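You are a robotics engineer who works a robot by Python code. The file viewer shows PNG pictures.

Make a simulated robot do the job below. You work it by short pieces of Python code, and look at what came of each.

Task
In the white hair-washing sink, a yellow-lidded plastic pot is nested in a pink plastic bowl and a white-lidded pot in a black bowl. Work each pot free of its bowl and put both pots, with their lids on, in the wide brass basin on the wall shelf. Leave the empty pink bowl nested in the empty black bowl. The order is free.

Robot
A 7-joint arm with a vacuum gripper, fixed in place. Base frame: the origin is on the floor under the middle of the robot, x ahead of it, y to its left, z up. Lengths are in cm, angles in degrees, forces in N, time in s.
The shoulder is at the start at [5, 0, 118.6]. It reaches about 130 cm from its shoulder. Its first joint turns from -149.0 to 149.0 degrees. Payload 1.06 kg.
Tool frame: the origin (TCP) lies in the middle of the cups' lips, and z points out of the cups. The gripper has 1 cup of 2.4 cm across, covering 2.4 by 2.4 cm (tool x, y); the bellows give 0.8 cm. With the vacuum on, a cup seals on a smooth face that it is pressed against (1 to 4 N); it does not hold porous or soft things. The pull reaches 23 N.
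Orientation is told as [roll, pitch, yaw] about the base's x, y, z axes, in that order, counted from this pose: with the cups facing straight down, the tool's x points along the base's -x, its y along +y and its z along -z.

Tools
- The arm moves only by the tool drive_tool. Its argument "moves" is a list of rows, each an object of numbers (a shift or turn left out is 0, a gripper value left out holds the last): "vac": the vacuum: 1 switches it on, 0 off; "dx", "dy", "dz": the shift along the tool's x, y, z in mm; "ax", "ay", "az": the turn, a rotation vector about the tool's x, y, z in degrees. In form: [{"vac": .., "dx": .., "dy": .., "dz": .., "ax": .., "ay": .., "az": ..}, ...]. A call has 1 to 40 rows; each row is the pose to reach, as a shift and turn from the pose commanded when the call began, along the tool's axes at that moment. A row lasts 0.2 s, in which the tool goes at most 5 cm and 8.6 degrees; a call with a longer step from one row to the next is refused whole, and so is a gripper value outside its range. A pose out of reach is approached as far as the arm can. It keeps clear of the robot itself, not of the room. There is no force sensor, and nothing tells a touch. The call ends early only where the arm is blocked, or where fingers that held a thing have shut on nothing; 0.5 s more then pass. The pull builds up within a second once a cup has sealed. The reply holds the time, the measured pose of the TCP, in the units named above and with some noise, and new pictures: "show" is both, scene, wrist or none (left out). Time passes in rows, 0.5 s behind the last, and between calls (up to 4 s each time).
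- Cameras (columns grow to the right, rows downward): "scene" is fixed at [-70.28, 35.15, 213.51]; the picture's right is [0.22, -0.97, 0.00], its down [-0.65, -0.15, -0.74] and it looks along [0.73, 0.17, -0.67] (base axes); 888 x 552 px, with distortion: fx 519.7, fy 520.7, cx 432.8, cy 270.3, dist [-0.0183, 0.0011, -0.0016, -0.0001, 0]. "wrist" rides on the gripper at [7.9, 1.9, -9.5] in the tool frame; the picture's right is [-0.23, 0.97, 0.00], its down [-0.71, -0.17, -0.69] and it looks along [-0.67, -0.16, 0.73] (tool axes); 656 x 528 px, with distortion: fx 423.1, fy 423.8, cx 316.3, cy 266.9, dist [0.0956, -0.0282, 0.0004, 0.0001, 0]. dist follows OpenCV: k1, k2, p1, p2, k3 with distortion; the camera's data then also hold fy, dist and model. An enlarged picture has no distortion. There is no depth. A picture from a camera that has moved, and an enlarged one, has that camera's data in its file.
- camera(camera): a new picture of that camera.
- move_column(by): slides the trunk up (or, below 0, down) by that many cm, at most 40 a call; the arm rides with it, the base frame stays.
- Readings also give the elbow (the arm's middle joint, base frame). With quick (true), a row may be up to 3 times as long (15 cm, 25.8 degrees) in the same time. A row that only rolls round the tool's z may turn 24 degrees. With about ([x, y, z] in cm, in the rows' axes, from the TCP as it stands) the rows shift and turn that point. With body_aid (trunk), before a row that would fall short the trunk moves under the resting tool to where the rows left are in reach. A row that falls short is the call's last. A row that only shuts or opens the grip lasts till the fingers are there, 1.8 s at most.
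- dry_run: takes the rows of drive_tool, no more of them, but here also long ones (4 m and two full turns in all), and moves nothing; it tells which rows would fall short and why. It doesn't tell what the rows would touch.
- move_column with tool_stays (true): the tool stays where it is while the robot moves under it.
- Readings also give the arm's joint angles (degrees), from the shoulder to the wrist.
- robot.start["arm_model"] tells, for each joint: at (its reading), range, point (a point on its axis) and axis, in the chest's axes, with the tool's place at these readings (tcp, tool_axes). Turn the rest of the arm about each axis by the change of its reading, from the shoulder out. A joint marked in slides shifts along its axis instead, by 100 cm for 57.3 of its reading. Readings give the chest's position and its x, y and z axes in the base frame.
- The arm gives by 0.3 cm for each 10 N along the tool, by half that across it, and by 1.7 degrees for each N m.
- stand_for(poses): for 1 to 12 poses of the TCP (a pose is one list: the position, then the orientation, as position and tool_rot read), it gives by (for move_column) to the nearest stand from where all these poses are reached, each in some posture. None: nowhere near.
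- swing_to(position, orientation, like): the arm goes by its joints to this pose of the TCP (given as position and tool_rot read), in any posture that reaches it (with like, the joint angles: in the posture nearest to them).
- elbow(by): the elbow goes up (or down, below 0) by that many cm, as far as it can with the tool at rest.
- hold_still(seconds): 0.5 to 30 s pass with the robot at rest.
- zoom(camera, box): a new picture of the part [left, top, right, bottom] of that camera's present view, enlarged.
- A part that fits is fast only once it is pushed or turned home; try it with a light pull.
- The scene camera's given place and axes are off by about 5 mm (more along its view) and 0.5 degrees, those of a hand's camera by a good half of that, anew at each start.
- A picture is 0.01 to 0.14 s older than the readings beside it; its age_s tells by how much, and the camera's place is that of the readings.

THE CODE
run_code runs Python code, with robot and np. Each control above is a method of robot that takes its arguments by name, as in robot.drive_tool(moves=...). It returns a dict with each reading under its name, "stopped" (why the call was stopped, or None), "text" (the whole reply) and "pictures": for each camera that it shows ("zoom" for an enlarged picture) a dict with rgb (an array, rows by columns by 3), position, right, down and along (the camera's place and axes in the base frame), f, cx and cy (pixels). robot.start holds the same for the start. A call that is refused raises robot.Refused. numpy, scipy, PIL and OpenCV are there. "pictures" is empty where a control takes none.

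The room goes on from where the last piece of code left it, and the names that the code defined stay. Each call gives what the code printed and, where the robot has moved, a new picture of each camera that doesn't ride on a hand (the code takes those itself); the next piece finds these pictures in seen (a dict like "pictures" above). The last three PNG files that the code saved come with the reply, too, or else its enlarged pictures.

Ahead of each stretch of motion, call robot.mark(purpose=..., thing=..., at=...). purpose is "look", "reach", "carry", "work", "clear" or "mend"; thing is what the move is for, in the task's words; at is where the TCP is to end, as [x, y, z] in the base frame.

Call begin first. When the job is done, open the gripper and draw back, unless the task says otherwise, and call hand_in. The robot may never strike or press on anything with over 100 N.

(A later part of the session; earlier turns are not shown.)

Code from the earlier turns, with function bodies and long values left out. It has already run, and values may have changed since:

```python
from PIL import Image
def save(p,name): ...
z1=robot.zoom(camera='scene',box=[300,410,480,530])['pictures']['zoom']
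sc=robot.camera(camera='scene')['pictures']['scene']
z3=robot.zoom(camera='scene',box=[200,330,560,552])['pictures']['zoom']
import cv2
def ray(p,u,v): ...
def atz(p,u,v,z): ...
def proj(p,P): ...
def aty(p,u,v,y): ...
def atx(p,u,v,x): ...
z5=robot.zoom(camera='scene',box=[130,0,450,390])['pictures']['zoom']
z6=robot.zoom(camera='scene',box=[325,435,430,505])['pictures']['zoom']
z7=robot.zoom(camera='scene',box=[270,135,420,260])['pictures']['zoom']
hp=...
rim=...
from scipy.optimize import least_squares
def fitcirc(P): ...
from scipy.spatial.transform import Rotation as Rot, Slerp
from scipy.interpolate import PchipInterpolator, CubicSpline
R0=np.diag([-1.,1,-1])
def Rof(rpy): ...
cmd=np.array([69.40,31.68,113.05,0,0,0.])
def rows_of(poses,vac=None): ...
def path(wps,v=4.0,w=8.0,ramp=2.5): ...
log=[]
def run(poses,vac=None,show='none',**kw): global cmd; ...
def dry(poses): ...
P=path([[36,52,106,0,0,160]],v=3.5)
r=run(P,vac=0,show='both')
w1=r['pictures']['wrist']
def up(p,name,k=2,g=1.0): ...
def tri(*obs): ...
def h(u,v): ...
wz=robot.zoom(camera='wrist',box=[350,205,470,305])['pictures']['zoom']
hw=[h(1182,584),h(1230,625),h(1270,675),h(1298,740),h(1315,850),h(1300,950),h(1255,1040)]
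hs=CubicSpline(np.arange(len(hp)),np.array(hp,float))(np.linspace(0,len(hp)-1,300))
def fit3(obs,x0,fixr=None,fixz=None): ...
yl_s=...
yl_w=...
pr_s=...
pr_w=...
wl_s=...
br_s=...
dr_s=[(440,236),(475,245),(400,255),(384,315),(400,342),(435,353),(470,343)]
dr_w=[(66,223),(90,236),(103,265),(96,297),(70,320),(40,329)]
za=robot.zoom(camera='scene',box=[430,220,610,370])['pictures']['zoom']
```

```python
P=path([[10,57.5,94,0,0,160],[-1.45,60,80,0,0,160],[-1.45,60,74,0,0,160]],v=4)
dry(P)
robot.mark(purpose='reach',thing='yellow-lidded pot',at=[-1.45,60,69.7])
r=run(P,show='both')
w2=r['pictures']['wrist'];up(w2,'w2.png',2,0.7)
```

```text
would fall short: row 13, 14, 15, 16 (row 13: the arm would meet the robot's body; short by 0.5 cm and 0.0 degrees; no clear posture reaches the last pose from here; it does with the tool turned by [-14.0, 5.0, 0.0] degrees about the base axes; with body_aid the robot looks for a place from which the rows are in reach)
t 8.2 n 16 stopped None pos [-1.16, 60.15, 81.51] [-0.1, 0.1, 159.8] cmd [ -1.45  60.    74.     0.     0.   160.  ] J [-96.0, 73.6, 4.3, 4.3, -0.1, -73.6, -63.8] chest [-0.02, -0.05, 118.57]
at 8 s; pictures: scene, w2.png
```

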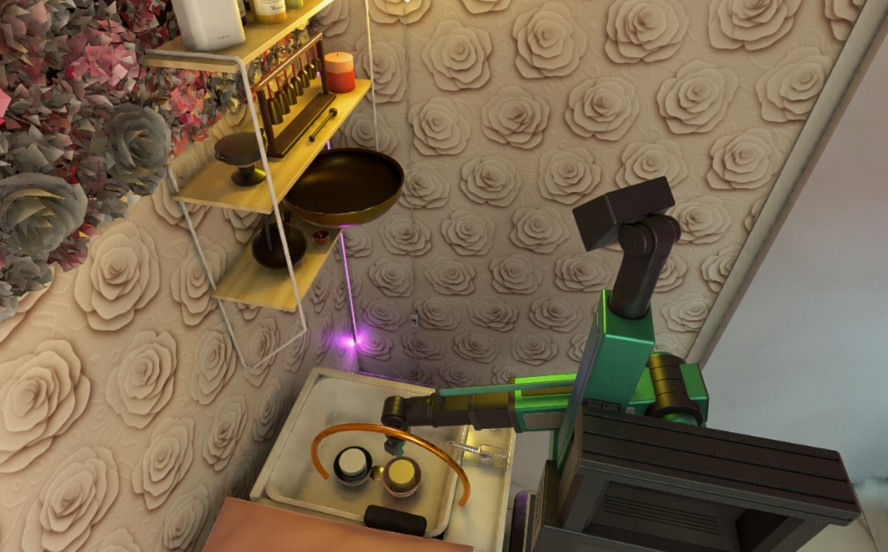

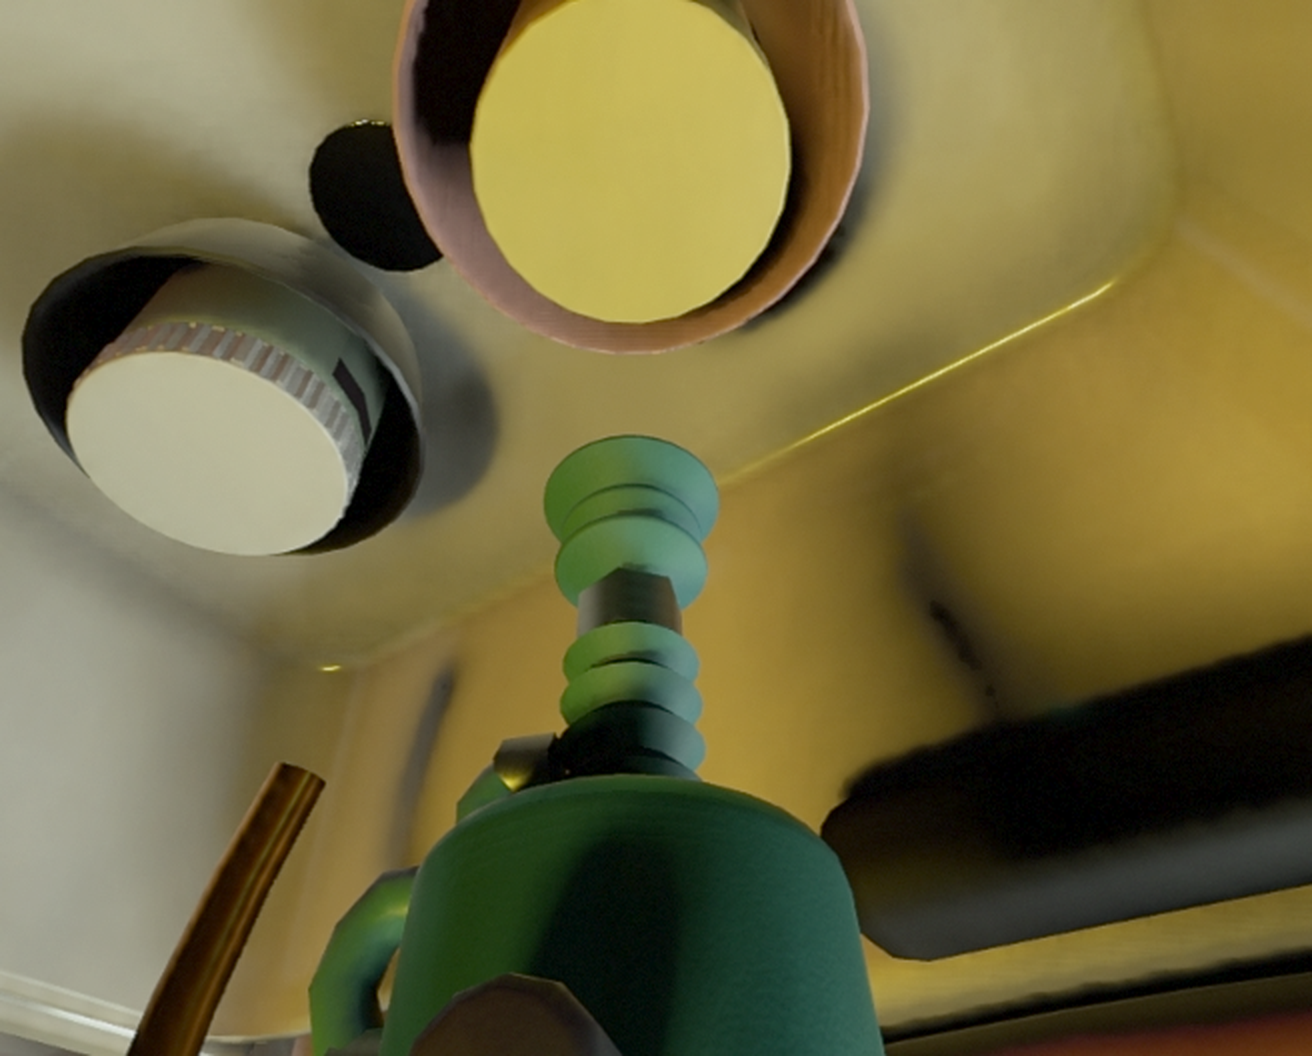

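```python
print(r['text'])
def meas(n=4):
    rs=[robot.camera(camera='wrist') for _ in range(n)]
    return rs
rs=meas(1);print(rs[0]['text'])
cmd=np.array([-1.16,60.15,81.55,0,0,160.])
for q in ([-1.45,60,69.5,0,0,160],[-1.45,75.1,69.5,0,0,160],[-1.45,60,62.5,0,0,160],[-1.45,62,62.5,0,0,160],[-1.45,75,63.5,0,0,160],[47,79,135,0,0,90],[40,70,147,0,0,90],[25,50,147,0,0,90]):
    print(q,robot.stand_for(poses=[q])['text'])
yl_2=[h(*q) for q in [(471,150),(484,85),(520,30),(562,0),(700,0),(750,45),(780,105),(791,170),(778,235),(745,285),(695,314),(635,323),(575,311),(520,275),(485,220)]]
print('ylid',fit3([(z6,yl_s),(wz,yl_w),(w2,yl_2)],[-1.4,60,70,3.5]),fit3([(wz,yl_w),(w2,yl_2)],[-1.4,60,70,3.5]))
wl_2=[h(*q) for q in [(66,420),(78,382),(115,359),(170,351),(230,363),(290,395),(333,440),(349,490),(333,528),(295,550),(240,555),(180,541),(120,508),(80,463)]]
print('wlid',fit3([(z6,wl_s),(w2,wl_2)],[-1.4,75,70,3.5]))
br_2=[h(*q) for q in [(22,350),(32,305),(75,266),(140,247),(220,252),(300,287),(370,340),(410,400),(425,460),(405,515),(360,543),(40,420)]]
print('brim',fit3([(z6,br_s),(w2,br_2)],[-1.4,75,68,5.5]))
pr_2=[h(*q) for q in [(403,10),(392,100),(404,190),(442,258),(500,312),(570,345),(640,354),(720,336),(790,288),(840,220),(868,130),(862,30)]]
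print('prim',fit3([(z6,pr_s),(wz,pr_w),(w2,pr_2)],[-1.4,60,68,5.5]))
zb=robot.zoom(camera='scene',box=[370,360,570,500])['pictures']['zoom'];up(zb,'zb.png',2,0.7)
zt=robot.zoom(camera='scene',box=[435,415,525,475])['pictures']['zoom'];save(zt,'zt.png')
```

```text
time: 8.2
position: [-1.16, 60.15, 81.51]
tool_rot: [-0.1, 0.1, 159.8]
joint angles: [-96.0, 73.6, 4.3, 4.3, -0.1, -73.6, -63.8]
elbow: [-0.35, 50.9, 103.72]
out of reach, approached as far as the arm can: row 13 (row 13: the arm would meet the robot's body; short by 0.5 cm and 0.0 degrees)
joints allow a turn about the tool's z of: [230.0, -100.0]
trunk travel left (down, up): [-68.1, 2.9]
chest position: [-0.02, -0.05, 118.57]
chest axes: [[1.0, 0.0, 0.0], [0.0, 1.0, 0.0], [0.0, 0.0, 1.0]]
taken
[-1.45, 60, 69.5, 0, 0, 160] by: -10.0
[-1.45, 75.1, 69.5, 0, 0, 160] by: 0.0
[-1.45, 60, 62.5, 0, 0, 160] by: -20.0
[-1.45, 62, 62.5, 0, 0, 160] by: -10.0
[-1.45, 75, 63.5, 0, 0, 160] by: -10.0
[47, 79, 135, 0, 0, 90] by: None
[40, 70, 147, 0, 0, 90] by: None
[25, 50, 147, 0, 0, 90] by: None
ylid (array([-1.33, 60.07, 70.11,  3.73]), np.float64(0.1455008982682799)) (array([-0.99, 59.95, 70.57,  3.69]), np.float64(0.10559537962040896))
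wlid (array([-1.32, 75.29, 70.29,  3.88]), np.float64(0.20021443360943356))
brim (array([-1.33, 75.32, 68.12,  5.84]), np.float64(0.23357790975464576))
prim (array([-1.37, 60.11, 68.12,  5.83]), np.float64(0.15339253292515406))
at 8 s; pictures: scene, zb.png, zt.png
```

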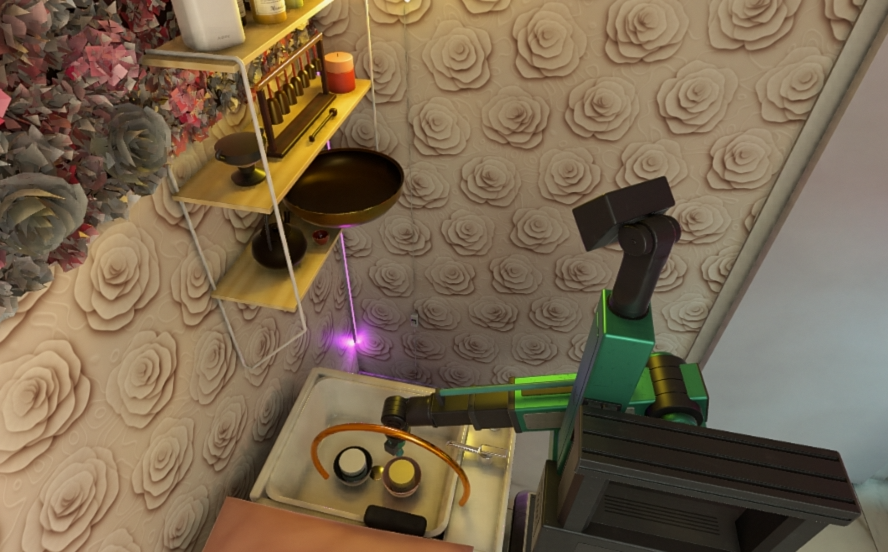

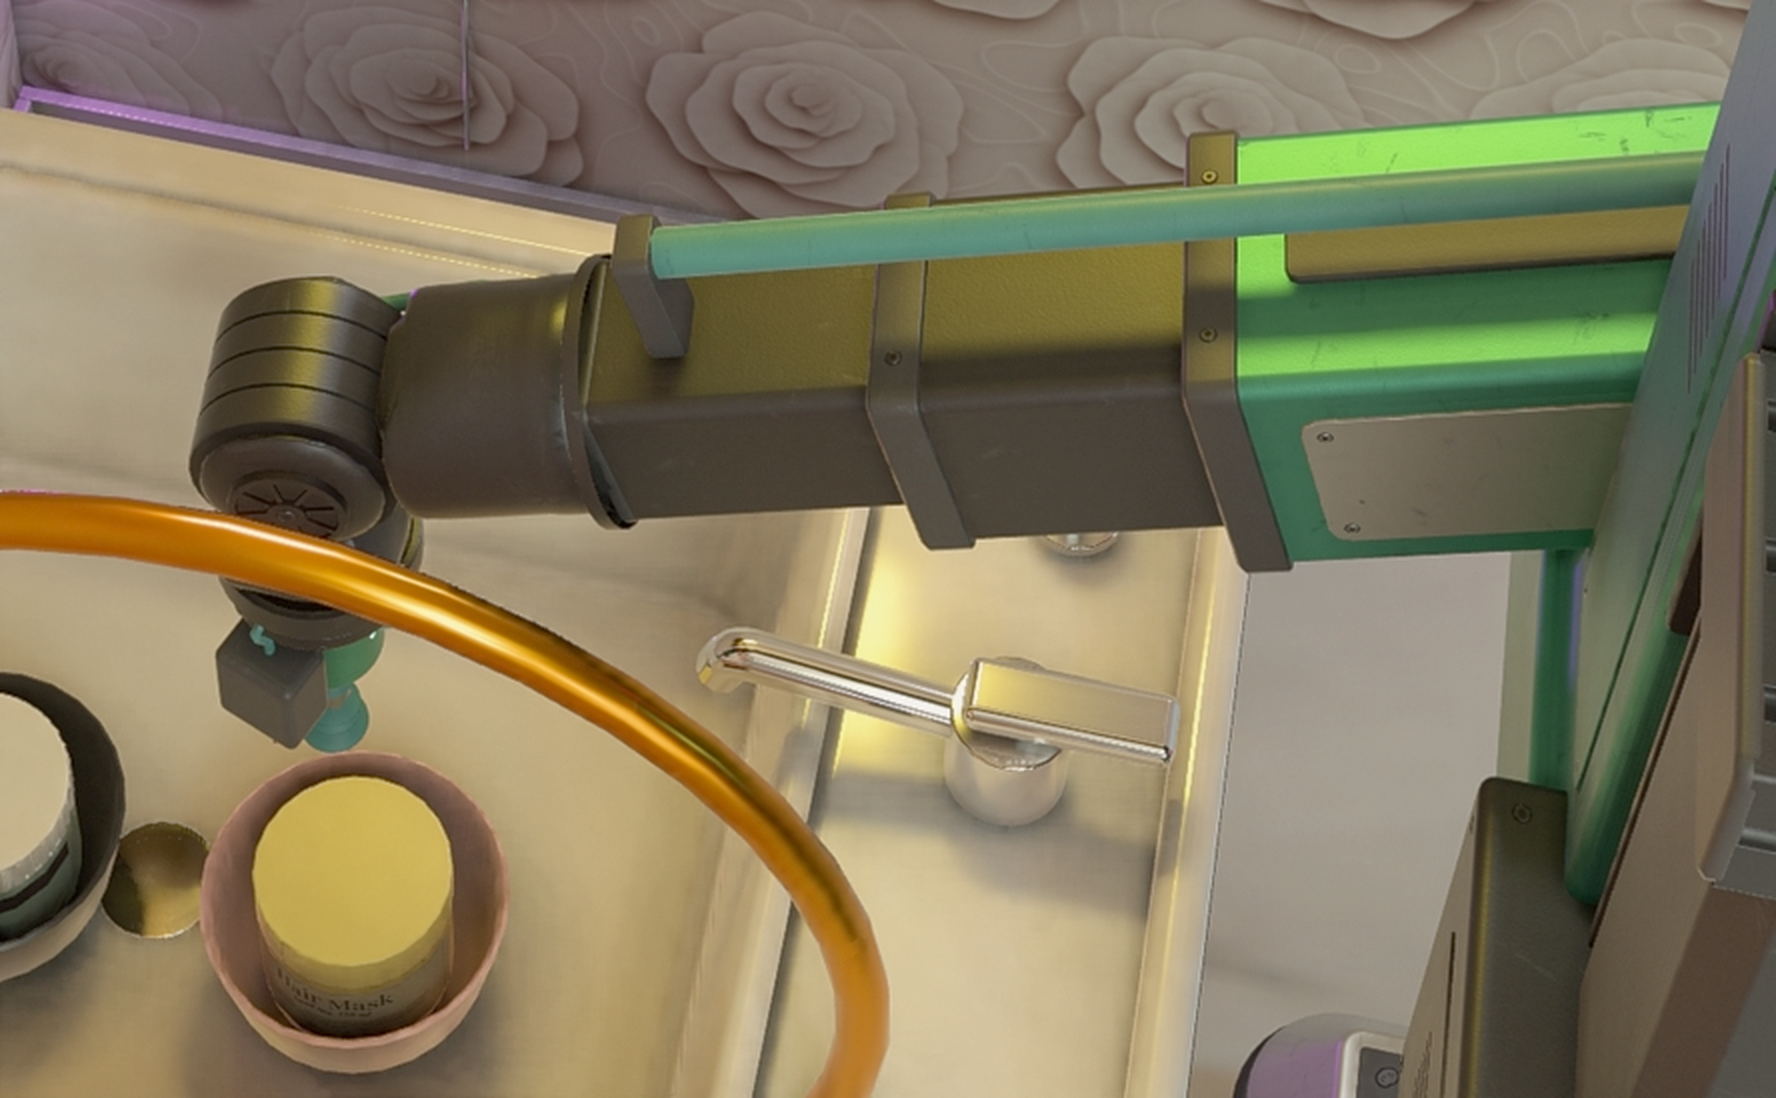

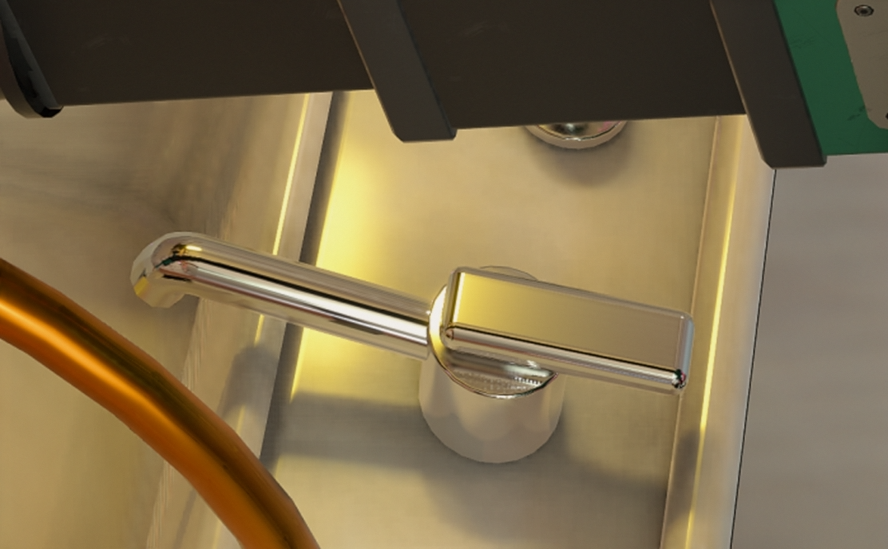

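```python
for q in ([-1.45,60,69.5,0,0,160],[-1.45,60,80,0,0,160],[-1.45,75.1,69.5,0,0,160],[-1.45,75.1,76,0,0,160],[-1.45,75.1,78,0,0,160],[-1.45,62,62.5,0,0,160],[2,60,69.5,0,0,160],[8,60,69.5,0,0,160],[47,79,135,0,0,90],[47,79,140,0,0,90],[40,70,147,0,0,90]):
    print(q);dry([q])
```

```text
[-1.45, 60, 69.5, 0, 0, 160]
would fall short: row 1 (row 1: the arm would meet the robot's body; short by 4.0 cm and 0.0 degrees; the last pose is in reach with the trunk moved by -25.0 cm; with body_aid the robot looks for a place from which the rows are in reach)
[-1.45, 60, 80, 0, 0, 160]
every row is in reach
[-1.45, 75.1, 69.5, 0, 0, 160]
every row is in reach
[-1.45, 75.1, 76, 0, 0, 160]
every row is in reach
[-1.45, 75.1, 78, 0, 0, 160]
every row is in reach
[-1.45, 62, 62.5, 0, 0, 160]
would fall short: row 1 (row 1: the arm would meet the robot's body; short by 10.5 cm and 0.0 degrees; the last pose is in reach with the trunk moved by -10.0 cm; with body_aid the robot looks for a place from which the rows are in reach)
[2, 60, 69.5, 0, 0, 160]
would fall short: row 1 (row 1: the arm would meet the robot's body; short by 3.9 cm and 0.0 degrees; the last pose is in reach with the trunk moved by -5.0 cm; with body_aid the robot looks for a place from which the rows are in reach)
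[8, 60, 69.5, 0, 0, 160]
would fall short: row 1 (row 1: the arm would meet the robot's body; short by 4.4 cm and 0.0 degrees; the last pose is in reach with the trunk moved by -5.0 cm; with body_aid the robot looks for a place from which the rows are in reach)
[47, 79, 135, 0, 0, 90]
would fall short: row 1 (row 1: the arm would meet the robot's body; short by 4.1 cm and 4.0 degrees; no clear posture reaches the last pose from here; it does with the tool turned by [0.0, -15.0, 0.0] degrees about the base axes; with body_aid the robot looks for a place from which the rows are in reach)
[47, 79, 140, 0, 0, 90]
would fall short: row 1 (row 1: the arm would meet the robot's body; short by 11.6 cm and 11.0 degrees; no clear posture reaches the last pose from here; it does with the tool turned by [0.0, -15.0, 0.0] degrees about the base axes; with body_aid the robot looks for a place from which the rows are in reach)
[40, 70, 147, 0, 0, 90]
would fall short: row 1 (row 1: the arm would meet the robot's body; short by 23.5 cm and 22.0 degrees; no clear posture reaches the last pose from here; it does with the tool turned by [15.0, 0.0, 0.0] degrees about the base axes; with body_aid the robot looks for a place from which the rows are in reach)
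at 8 s; pictures: scene
```

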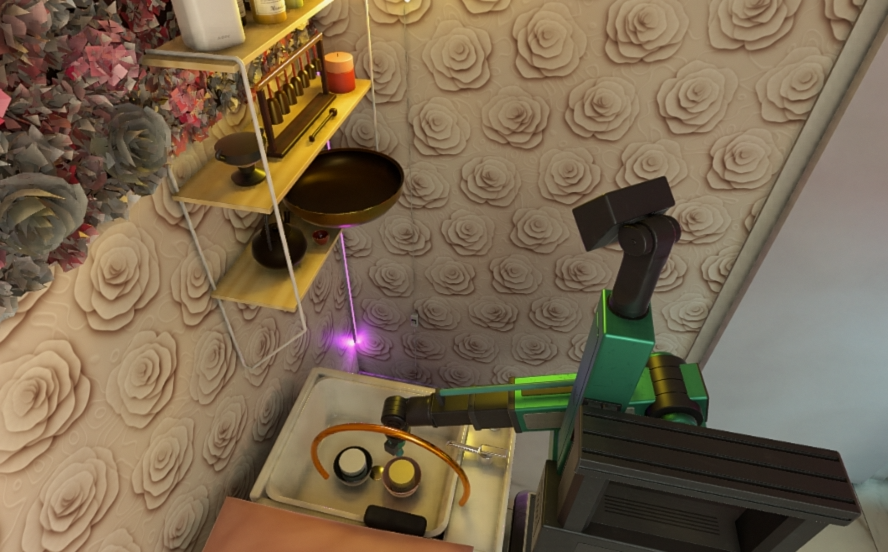

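```python
import re
def dtext(poses):
    return robot.dry_run(moves=rows_of(poses))['text']
def first_short(poses):
    t=dtext(poses);m=re.search(r'would fall short: row (\d+)',t)
    return (None,t) if not m else (np.array(poses[int(m.group(1))-1]),t)
for xy in ([-1.4,60],[-1.4,62],[-1.4,75.2]):
    q,t=first_short([[*xy,z,0,0,160] for z in np.arange(81,55,-1.)]);print(xy,q,t[:260])
for xy in ([30,52],[36,62],[42,72],[47,79],[47,85],[54,80],[40,80]):
    q,t=first_short([[20,58,100,0,0,130],[*xy,110,0,0,90]]+[[*xy,z,0,0,90] for z in np.arange(115,150,1.)]);print(xy,q,t[t.find('('):][:260])
```

```text
[-1.4, 60] [ -1.4  60.   73.    0.    0.  160. ] would fall short: row 9, 10, 11, 12, 13, 14, 15, 16, 17, 18, 19, 20, 21, 22, 23, 24, 25, 26 (row 9: the arm would meet the robot's body; short by 0.5 cm and 0.0 degrees; the last pose is in reach with the trunk moved by -20.0 cm; with body_aid the robot looks 
[-1.4, 62] [ -1.4  62.   72.    0.    0.  160. ] would fall short: row 10, 11, 12, 13, 14, 15, 16, 17, 18, 19, 20, 21, 22, 23, 24, 25, 26 (row 10: the arm would meet the robot's body; short by 0.6 cm and 0.0 degrees; the last pose is in reach with the trunk moved by -20.0 cm; with body_aid the robot looks fo
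[-1.4, 75.2] [ -1.4  75.2  66.    0.    0.  160. ] would fall short: row 16, 17, 18, 19, 20, 21, 22, 23, 24, 25, 26 (row 16: the arm would meet the robot's body; short by 0.6 cm and 0.0 degrees; the last pose is in reach with the trunk moved by -15.0 cm; with body_aid the robot looks for a place from which the
[30, 52] [ 30.  52. 122.   0.   0.  90.] (row 10: the arm would meet the robot's body; short by 1.2 cm and 0.0 degrees; no clear posture reaches the last pose from here; it does with the tool turned by [30.0, 0.0, 0.0] degrees about the base axes; with body_aid the robot looks for a place from which 
[36, 62] [ 36.  62. 126.   0.   0.  90.] (row 14: the arm would meet the robot's body; short by 0.8 cm and 0.0 degrees; no clear posture reaches the last pose from here; it does with the tool turned by [0.0, -30.0, 0.0] degrees about the base axes; with body_aid the robot looks for a place from which
[42, 72] [ 42.  72. 131.   0.   0.  90.] (row 19: the arm would meet the robot's body; short by 1.3 cm and 0.0 degrees; no clear posture reaches the last pose from here; it does with the tool turned by [15.0, 0.0, 0.0] degrees about the base axes; with body_aid the robot looks for a place from which 
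[47, 79] [ 47.  79. 134.   0.   0.  90.] (row 22: the arm would meet the robot's body; short by 1.1 cm and 0.0 degrees; no clear posture reaches the last pose from here; it does with the tool turned by [15.0, 0.0, 0.0] degrees about the base axes; with body_aid the robot looks for a place from which 
[47, 85] [ 47.  85. 136.   0.   0.  90.] (row 24: the arm would meet the robot's body; short by 1.1 cm and 0.0 degrees; no clear posture reaches the last pose from here; it does with the tool turned by [30.0, 0.0, 0.0] degrees about the base axes; with body_aid the robot looks for a place from which 
[54, 80] [ 54.  80. 136.   0.   0.  90.] (row 24: the arm would meet the robot's body; short by 0.9 cm and 0.0 degrees; no clear posture reaches the last pose from here; it does with the tool turned by [15.0, 0.0, 0.0] degrees about the base axes; with body_aid the robot looks for a place from which 
[40, 80] [ 40.  80. 133.   0.   0.  90.] (row 21: the arm would meet the robot's body; short by 1.2 cm and 0.0 degrees; no clear posture reaches the last pose from here; it does with the tool turned by [15.0, 0.0, 0.0] degrees about the base axes; with body_aid the robot looks for a place from which
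at 8 s; pictures: scene
```

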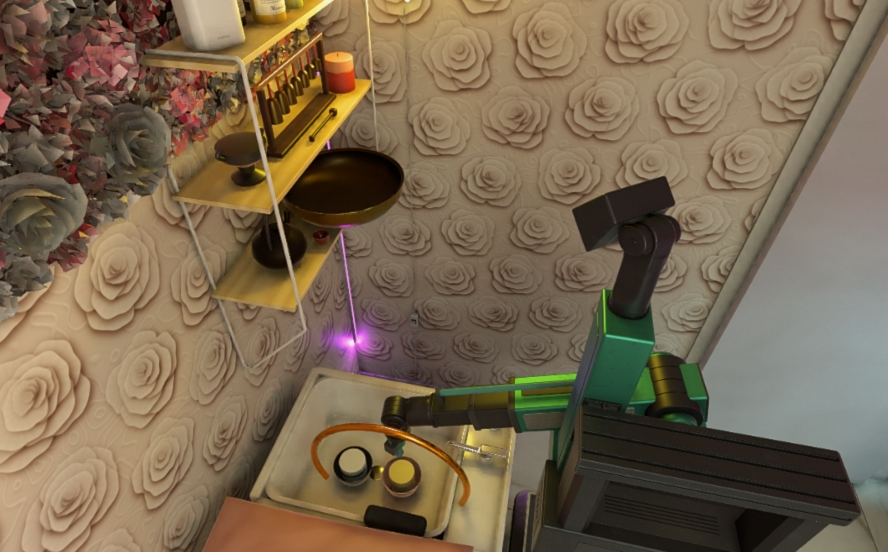

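```python
def tilt_pose(p,yaw,t,az=None):
    # lean so that the cup points outward (away from the shoulder) by t degrees
    if az is None: az=np.degrees(np.arctan2(p[1],p[0]-5))
    a=np.radians(az);ax=np.array([np.sin(a),-np.cos(a),0])
    R=Rot.from_rotvec(ax*np.radians(t))*Rot.from_euler('z',yaw,degrees=True)
    e=R.as_euler('xyz',degrees=True)
    e[2]+=360*np.round((yaw-e[2])/360)
    return np.r_[p,e]
def wristpos(q): return np.array(q[:3])-19.3*Rof(q[3:])[:,2]
def pitch(q,zs=118.57):
    w=wristpos(q);return np.degrees(np.arctan2(w[2]-zs,np.hypot(w[0]-5,w[1])))
print(Rof(tilt_pose([47,79,135],90,20)[3:])[:,2])
for yaw in (60,110,130,160,200):
  for tl in (0,15,30):
    xy=[47,79]
    q,t=first_short([[20,58,100,0,0,(160+yaw)/2],tilt_pose([*xy,110],yaw,tl)]+[tilt_pose([*xy,z],yaw,tl) for z in np.arange(130,168,1.)]);print(yaw,tl,q,None if q is None else round(pitch(q),1),t[t.find('('):][:90])
```

```text
[ 0.16  0.3  -0.94]
60 0 [ 47.  79. 135.   0.   0.  60.] 21.8 (row 8: the arm would meet the robot's body; short by 0.5 cm and 0.0 degrees; no clear pos
60 15 [ 47.    79.   163.     0.54 -14.99  59.93] 36.7 (row 36: the arm would meet the robot's body; short by 0.4 cm and 0.0 degrees; no clear po
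60 30 None None h
110 0 [ 47.  79. 144.   0.   0. 110.] 26.6 (row 17: joint 6 at its end (1 is at the shoulder); short by 1.2 cm and 1.0 degrees; no cl
110 15 None None h
110 30 None None h
130 0 [ 47.  79. 144.   0.   0. 130.] 26.6 (row 17: joint 6 at its end (1 is at the shoulder); short by 1.2 cm and 1.0 degrees; no cl
130 15 None None h
130 30 None None h
160 0 [ 47.  79. 144.   0.   0. 160.] 26.6 (row 17: joint 6 at its end (1 is at the shoulder); short by 1.2 cm and 1.0 degrees; no cl
160 15 None None h
160 30 None None h
200 0 [ 47.  79. 144.   0.   0. 200.] 26.6 (row 17: joint 6 at its end (1 is at the shoulder); short by 1.2 cm and 1.0 degrees; no cl
200 15 None None h
200 30 None None h
at 8 s; pictures: scene
```

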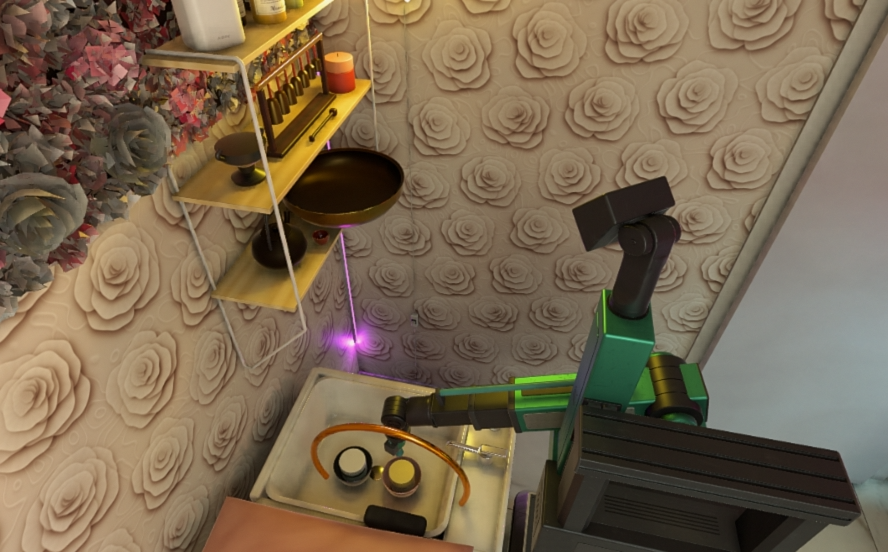

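```python
robot.mark(purpose='reach',thing='yellow-lidded pot',at=[-1.2,60.1,69.7])
r=robot.move_column(by=-5);print(r['text'])
cmd=np.array([*r['position'],0,0,160.])
w3=robot.camera(camera='wrist')['pictures']['wrist']
def circ(c,rad,n=60):
    a=np.linspace(0,2*np.pi,n,endpoint=False);return np.c_[c[0]+rad*np.cos(a),c[1]+rad*np.sin(a),np.full(n,c[2])]
def overlay(p,sets,name,k=2,g=0.7):
    a=(255*(p['rgb']/255.)**g).astype(np.uint8);a=cv2.resize(a,None,fx=k,fy=k,interpolation=cv2.INTER_CUBIC)
    cols=[(255,0,0),(0,255,255),(0,0,255),(255,0,255),(0,255,0)]
    for i,S in enumerate(sets):
        for u,v in proj(p,S):
            if abs(u)<3000 and abs(v)<3000: cv2.circle(a,(int(round(u*k+(k-1)/2)),int(round(v*k+(k-1)/2))),2,cols[i%5],-1)
    Image.fromarray(a).save(name)
overlay(w3,[circ([-1.33,60.07,70.11],3.73),circ(r['position'],1.2)],'w3.png')
dry(path([[-1.2,60.1,69.6,0,0,160]],v=1.5))
```

```text
time: 9.4
position: [-1.32, 60.09, 76.48]
tool_rot: [-0.1, 0.0, 159.8]
joint angles: [-95.9, 73.5, 4.3, 4.3, 0.0, -73.5, -63.9]
elbow: [-0.25, 50.35, 98.79]
trunk travel left (down, up): [-63.1, 7.9]
chest position: [0.07, -0.0, 113.65]
chest axes: [[1.0, 0.0, 0.0], [0.0, 1.0, -0.0001], [0.0, 0.0001, 1.0]]
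every row is in reach
at 9 s; pictures: scene, w3.png
```

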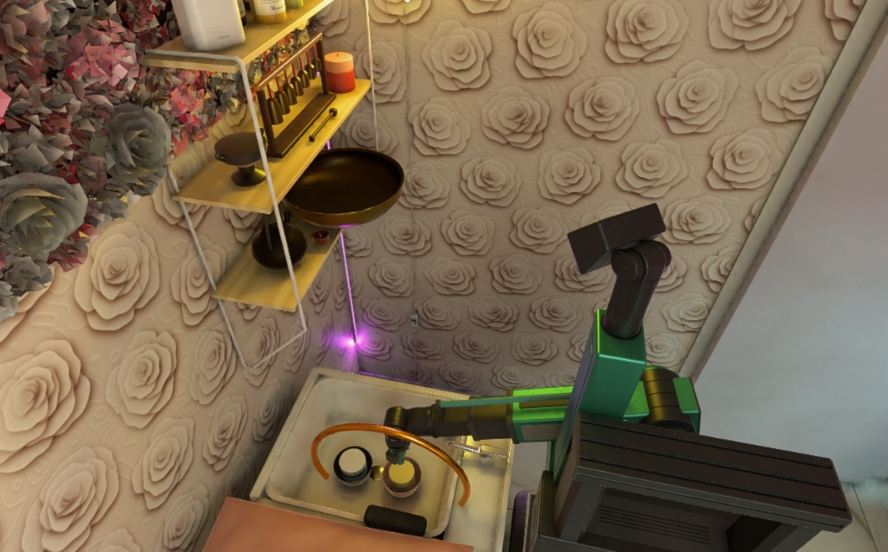

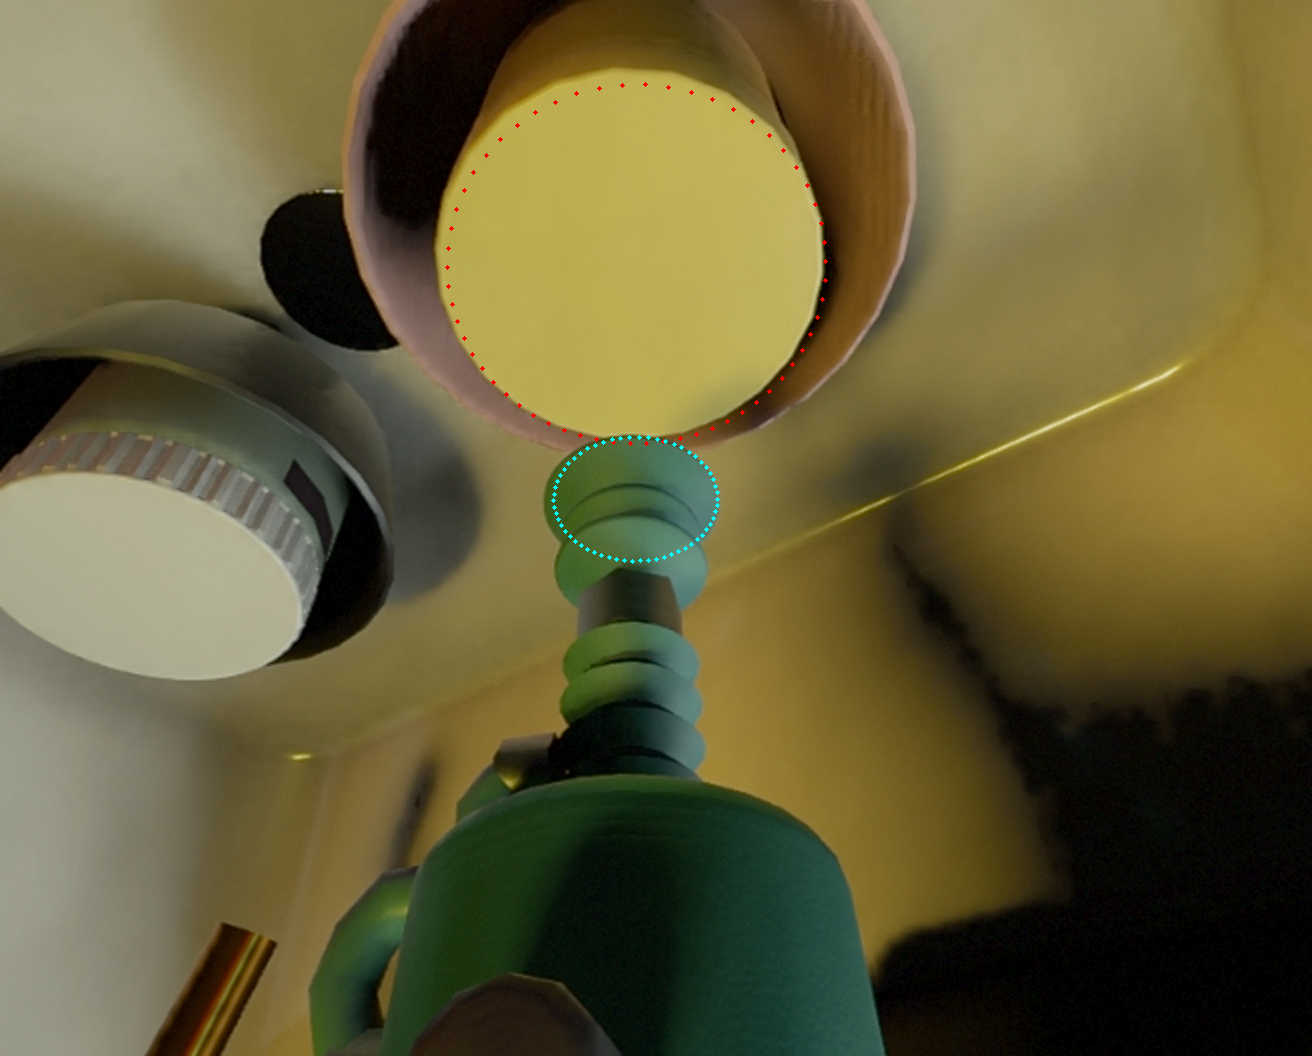

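```python
cmd=np.array([-1.25,60.1,76.52,0,0,160.])
P=path([[-1.1,60.05,69.7,0,0,160]],v=2.0)
r=run(P,vac=1,show='wrist');print(r['text'])
w4=r['pictures']['wrist'];up(w4,'w4.png',1,0.7)
```

```text
t 10.7 n 6 stopped None pos [-1.23, 60.3, 70.4] [-0.3, -0.2, 159.8] cmd [ -1.1   60.05  69.7    0.     0.   160.  ] J [-95.8, 68.2, 4.9, 4.9, 0.0, -68.1, -64.0] chest [-0.06, -0.17, 113.67]
time: 10.7
position: [-1.23, 60.3, 70.4]
tool_rot: [-0.3, -0.2, 159.8]
joint angles: [-95.8, 68.2, 4.9, 4.9, 0.0, -68.1, -64.0]
elbow: [-0.33, 50.87, 93.39]
joints allow a turn about the tool's z of: [230.0, -100.0]
trunk travel left (down, up): [-63.1, 7.9]
chest position: [-0.06, -0.17, 113.67]
chest axes: [[1.0, 0.0001, 0.0001], [-0.0001, 1.0, 0.001], [-0.0001, -0.001, 1.0]]
at 11 s; pictures: scene, w4.png
```

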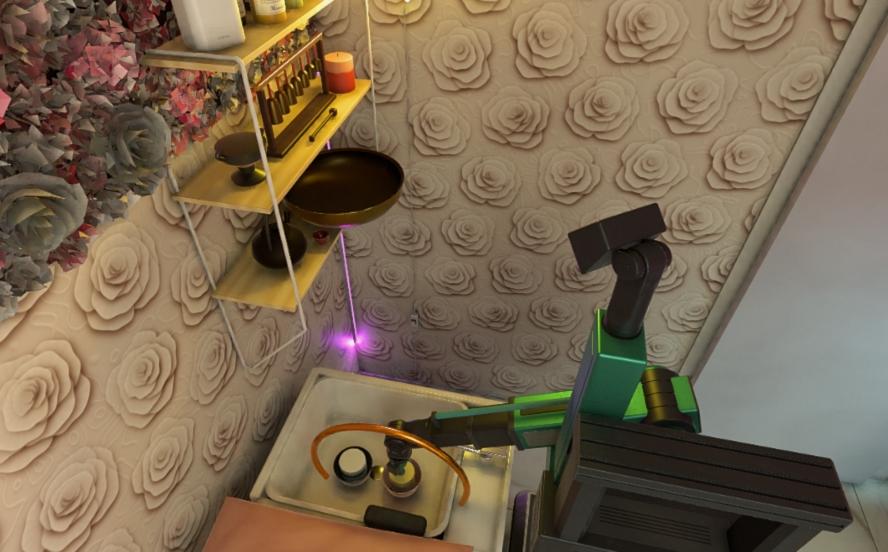

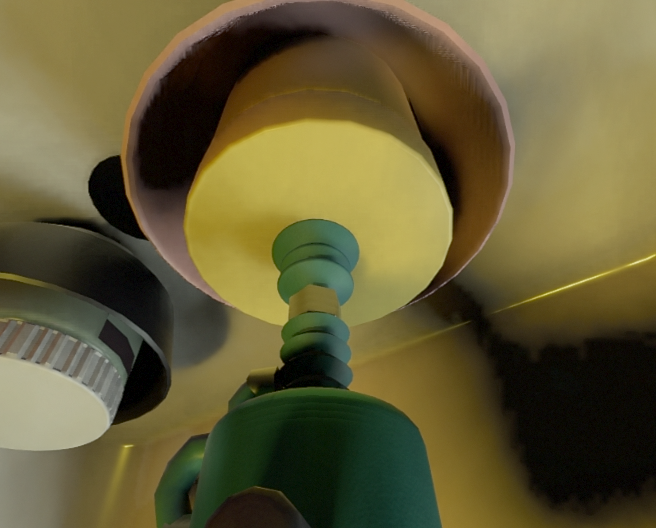

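```python
robot.mark(purpose='work',thing='yellow-lidded pot',at=[-1.15,60.1,72.6])
P=np.vstack([[[-1.1,60.05,70.1,0,0,160]]*2,[[-1.15,60.1,z,0,0,160] for z in (70.5,71.2,72.0,72.6)]])
r=run(P,vac=1,show='wrist')
w5=r['pictures']['wrist'];up(w5,'w5.png',1,0.7)
zc=robot.zoom(camera='scene',box=[325,435,430,505])['pictures']['zoom'];save(zc,'zc.png')
```

```text
t 12.3 n 6 stopped None pos [-1.08, 60.15, 72.62] [0.0, 0.0, 159.8] cmd [ -1.15  60.1   72.6    0.     0.   160.  ] J [-95.8, 70.2, 4.7, 4.7, 0.0, -70.2, -64.0] chest [0.04, -0.01, 113.69]
at 12 s; pictures: scene, w5.png, zc.png
```

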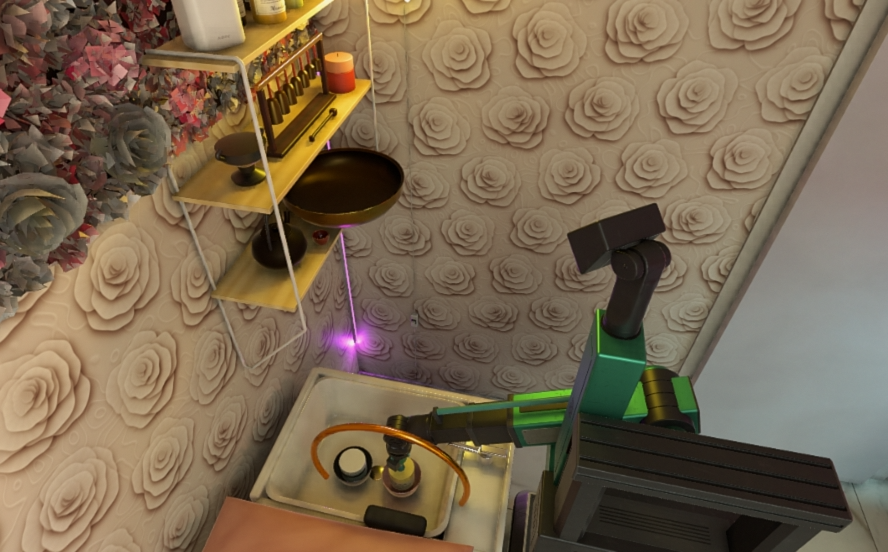

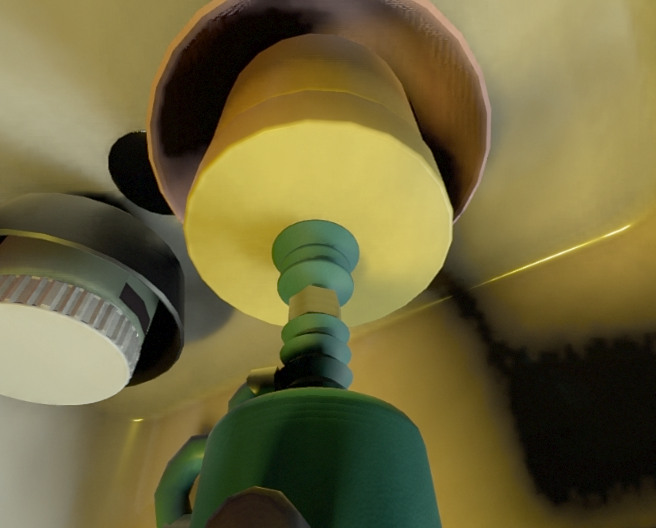

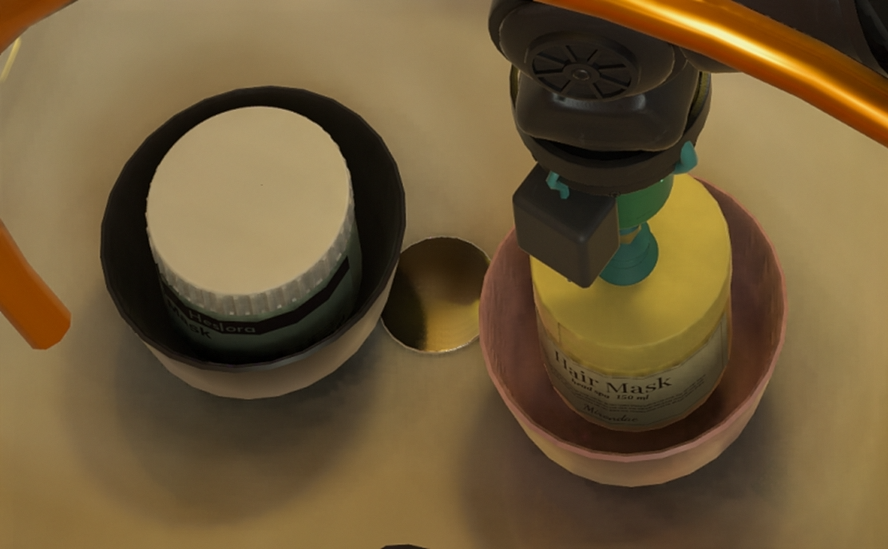

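```python
for H in (6.5,7,7.5):
    print(H,proj(zc,circ([-1.45,60.02,70.09+2.2-H],3.55))[:,1].max(), proj(w5,circ([-1.0,60.0,72.62-H],3.55))[:,1].min())
import copy
def wcam(q):
    # wrist camera for a pose, from a real picture
    Rr=Rof([0,0,159.8]);p0=np.array([-1.08,60.15,72.62]);R=Rof(q[3:]);p=dict(w5)
    p['position']=np.array(q[:3])+R@Rr.T@(w5['position']-p0)
    for k in ('right','down','along'): p[k]=R@Rr.T@w5[k]
    return p
def line(a,b,n=40): return np.linspace(a,b,n)
model=[circ([47,88.2,135],17.5),circ([47,88.2,128],7),line([5,85.5,154],[70,85.5,154]),line([5,85.5,126],[70,85.5,126])]
ims=[]
for q in (tilt_pose([40,66,147],145,14),tilt_pose([40,66,147],125,14),tilt_pose([43,72,147],145,12),tilt_pose([43,72,147],120,12)):
    overlay(wcam(q),model,'/tmp/t.png',k=1);ims.append(np.array(Image.open('/tmp/t.png')))
Image.fromarray(np.vstack([np.hstack(ims[:2]),np.hstack(ims[2:])])).save('cand.png')
P=path([[-1.0,60.1,79,0,0,160],[8,58,98,0,0,157],tilt_pose([24,55,125],150,8),tilt_pose([34,59,141],146,16),tilt_pose([41,68,147],142,15)],v=4.3)
print(len(P));dry(P)
```

```text
6.5 431.7099754474407 39.05470976444977
7 437.86695446177896 34.456284345786116
7.5 443.99664669305093 30.068553927375973
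24
every row is in reach
at 12 s; pictures: scene, t.png, cand.png
```

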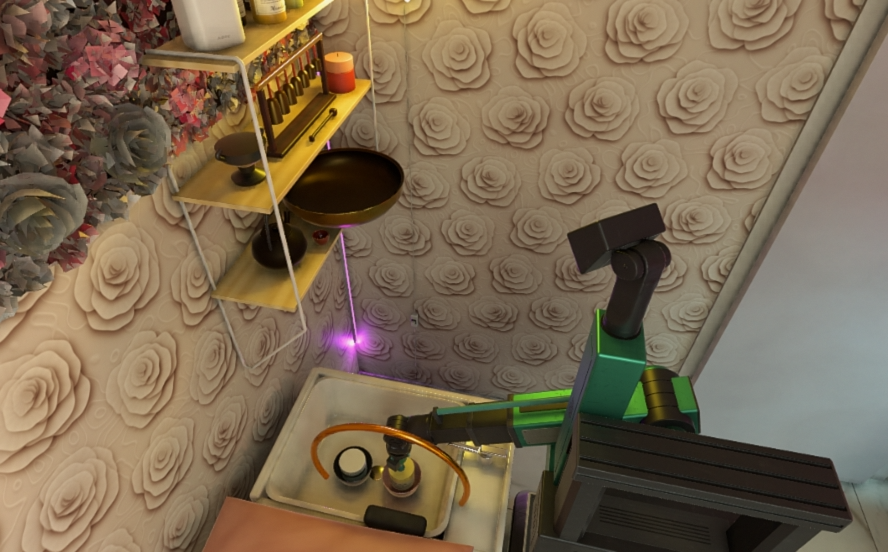

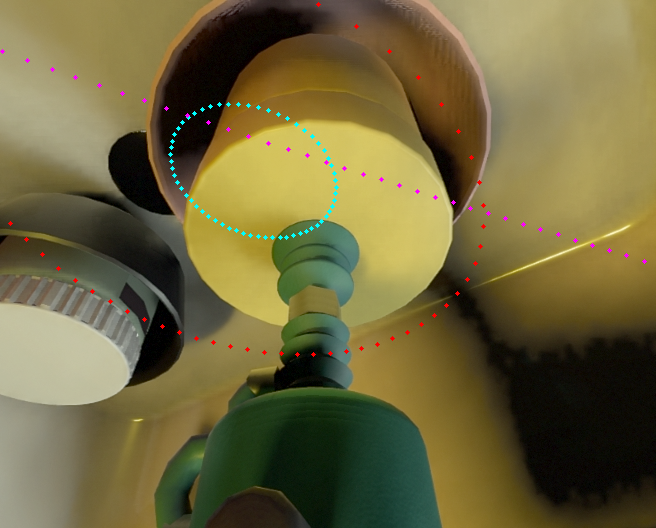

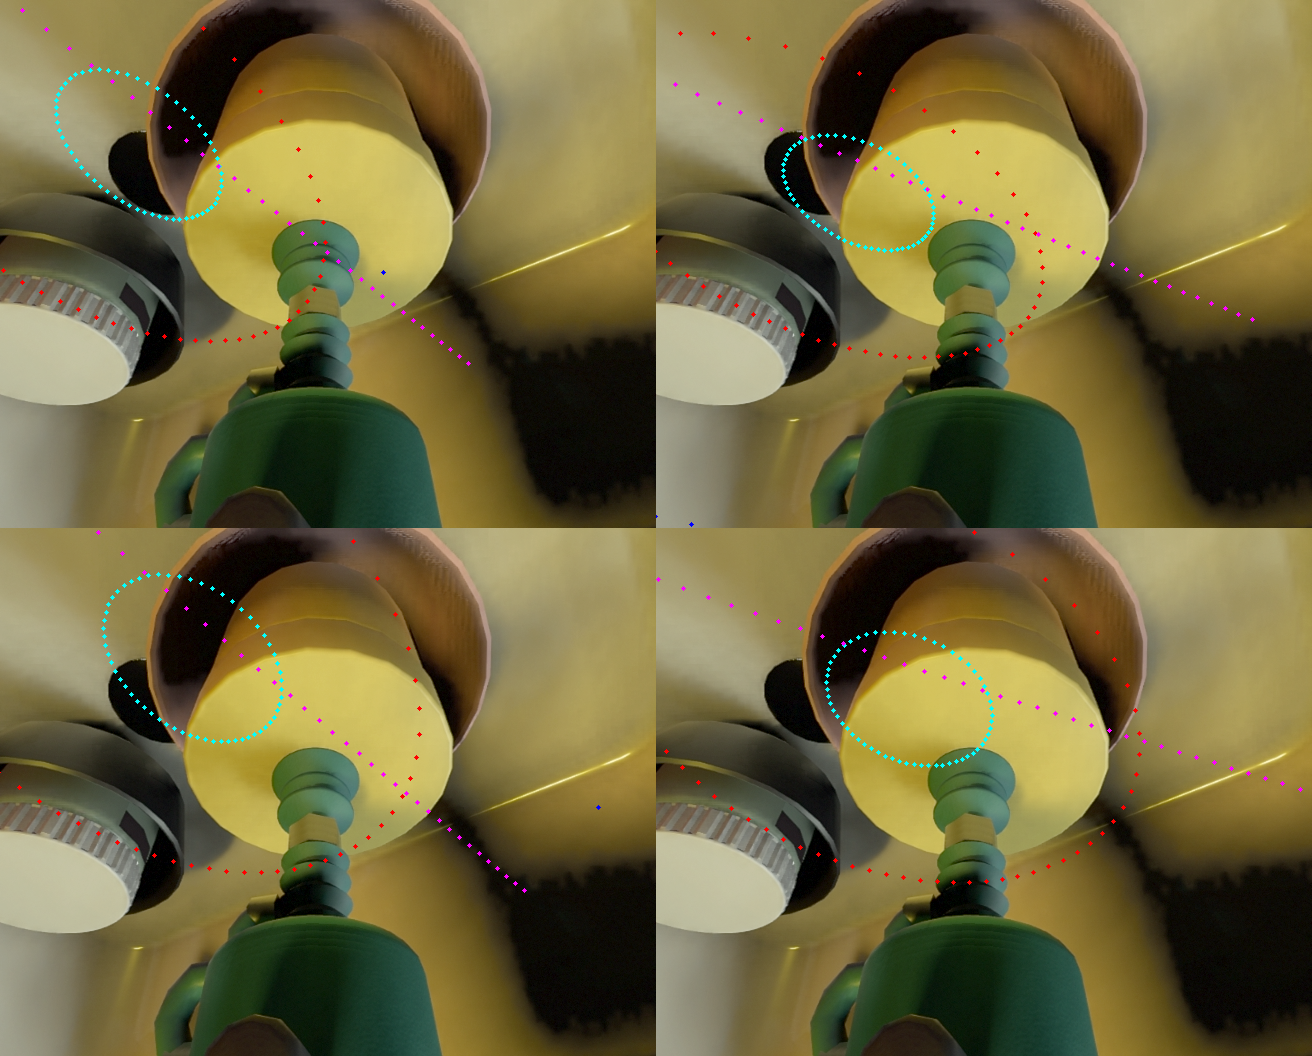

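```python
def go(P,**kw):
    t=dtext(P)
    if 'every row is in reach' not in t: print('NOT RUN:',t);return None
    return run(P,**kw)
P=path([[-1.0,60.1,79,0,0,160],[8,58,98,0,0,157],tilt_pose([24,56,125],150,8),tilt_pose([34,60,141],144,16),tilt_pose([40,66,146.5],140,16)],v=4.0)
robot.mark(purpose='carry',thing='yellow-lidded pot',at=[40,66,146.5])
r=go(P,vac=1,show='wrist')
w6=r['pictures']['wrist'];overlay(w6,model,'w6.png',2,0.55)
```

```text
t 17.7 n 25 stopped None pos [39.97, 65.97, 146.46] [-15.6, -3.4, 140.3] cmd [ 40.    66.   146.5  -15.66  -3.3  140.45] J [-62.0, 126.5, 11.0, 11.0, 0.1, -110.5, -77.9] chest [0.05, 0.0, 113.69]
at 18 s; pictures: scene, w6.png
```

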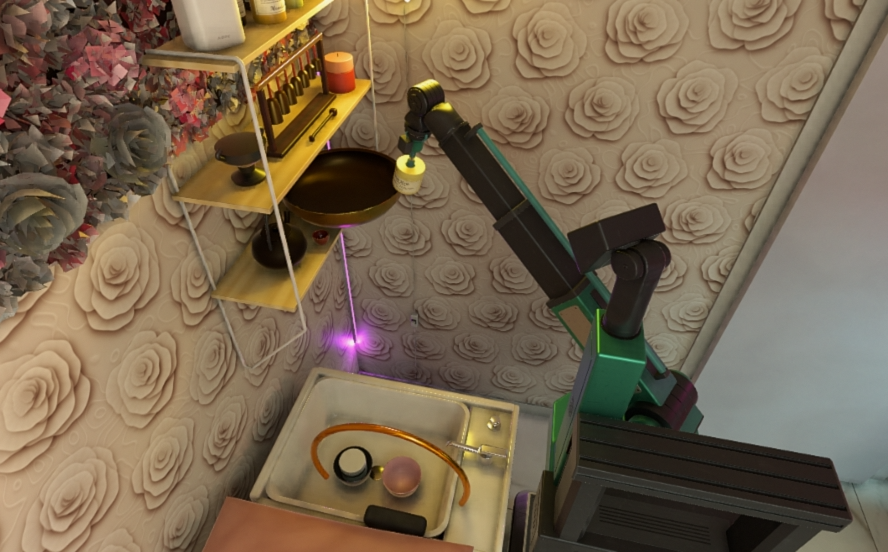

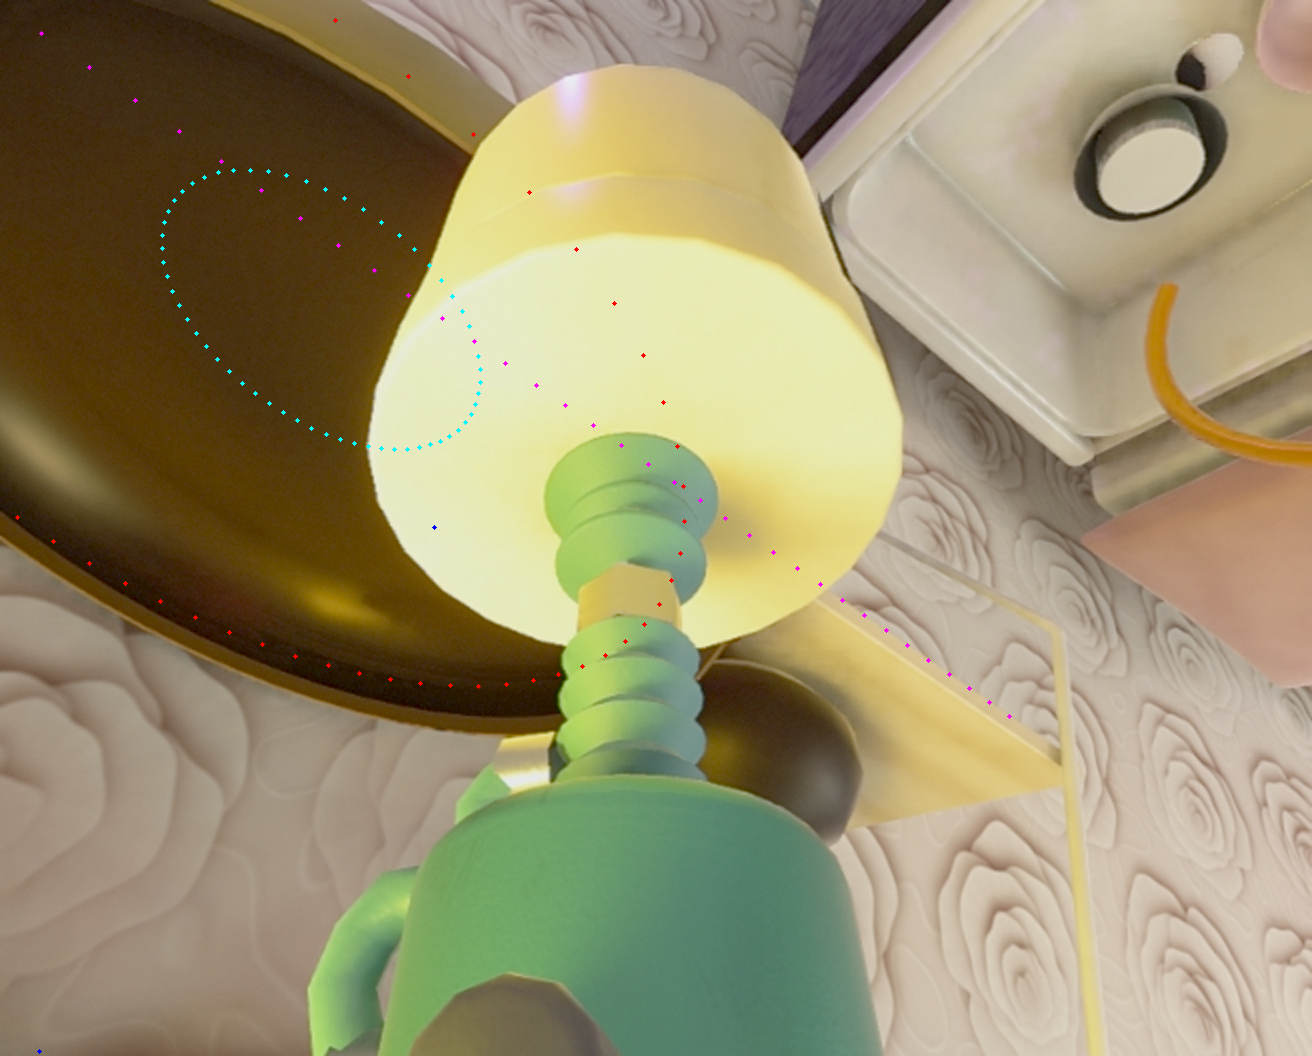

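```python
rim_w=[h(*q) for q in [(0,543),(100,609),(200,664),(300,703),(400,726),(490,734),(250,0),(350,55),(420,103),(474,143)]]
x,s=fit3([(z7,rim),(w6,rim_w)],[45,87,137,17]);print(x,s)
print('low shelf corner',tri((z5,452,433),(w6,*h(1060,765))))
print('frame corner',tri((z5,467,464),(w6,*h(1058,630))))
zd=robot.zoom(camera='scene',box=[240,70,450,280])['pictures']['zoom'];up(zd,'zd.png',2,0.55)
ze=robot.zoom(camera='scene',box=[325,435,430,505])['pictures']['zoom'];save(ze,'ze.png')
zf=robot.zoom(camera='wrist',box=[0,0,300,380])['pictures']['zoom'];up(zf,'zf.png',2,0.45)
```

```text
[ 43.73  86.72 137.41  17.16] 0.4515610095692323
low shelf corner (array([  2.78,  84.08, 128.29]), [0.04, 0.04])
frame corner (array([  3.54,  83.15, 120.05]), [0.08, 0.08])
at 18 s; pictures: zd.png, ze.png, zf.png
```

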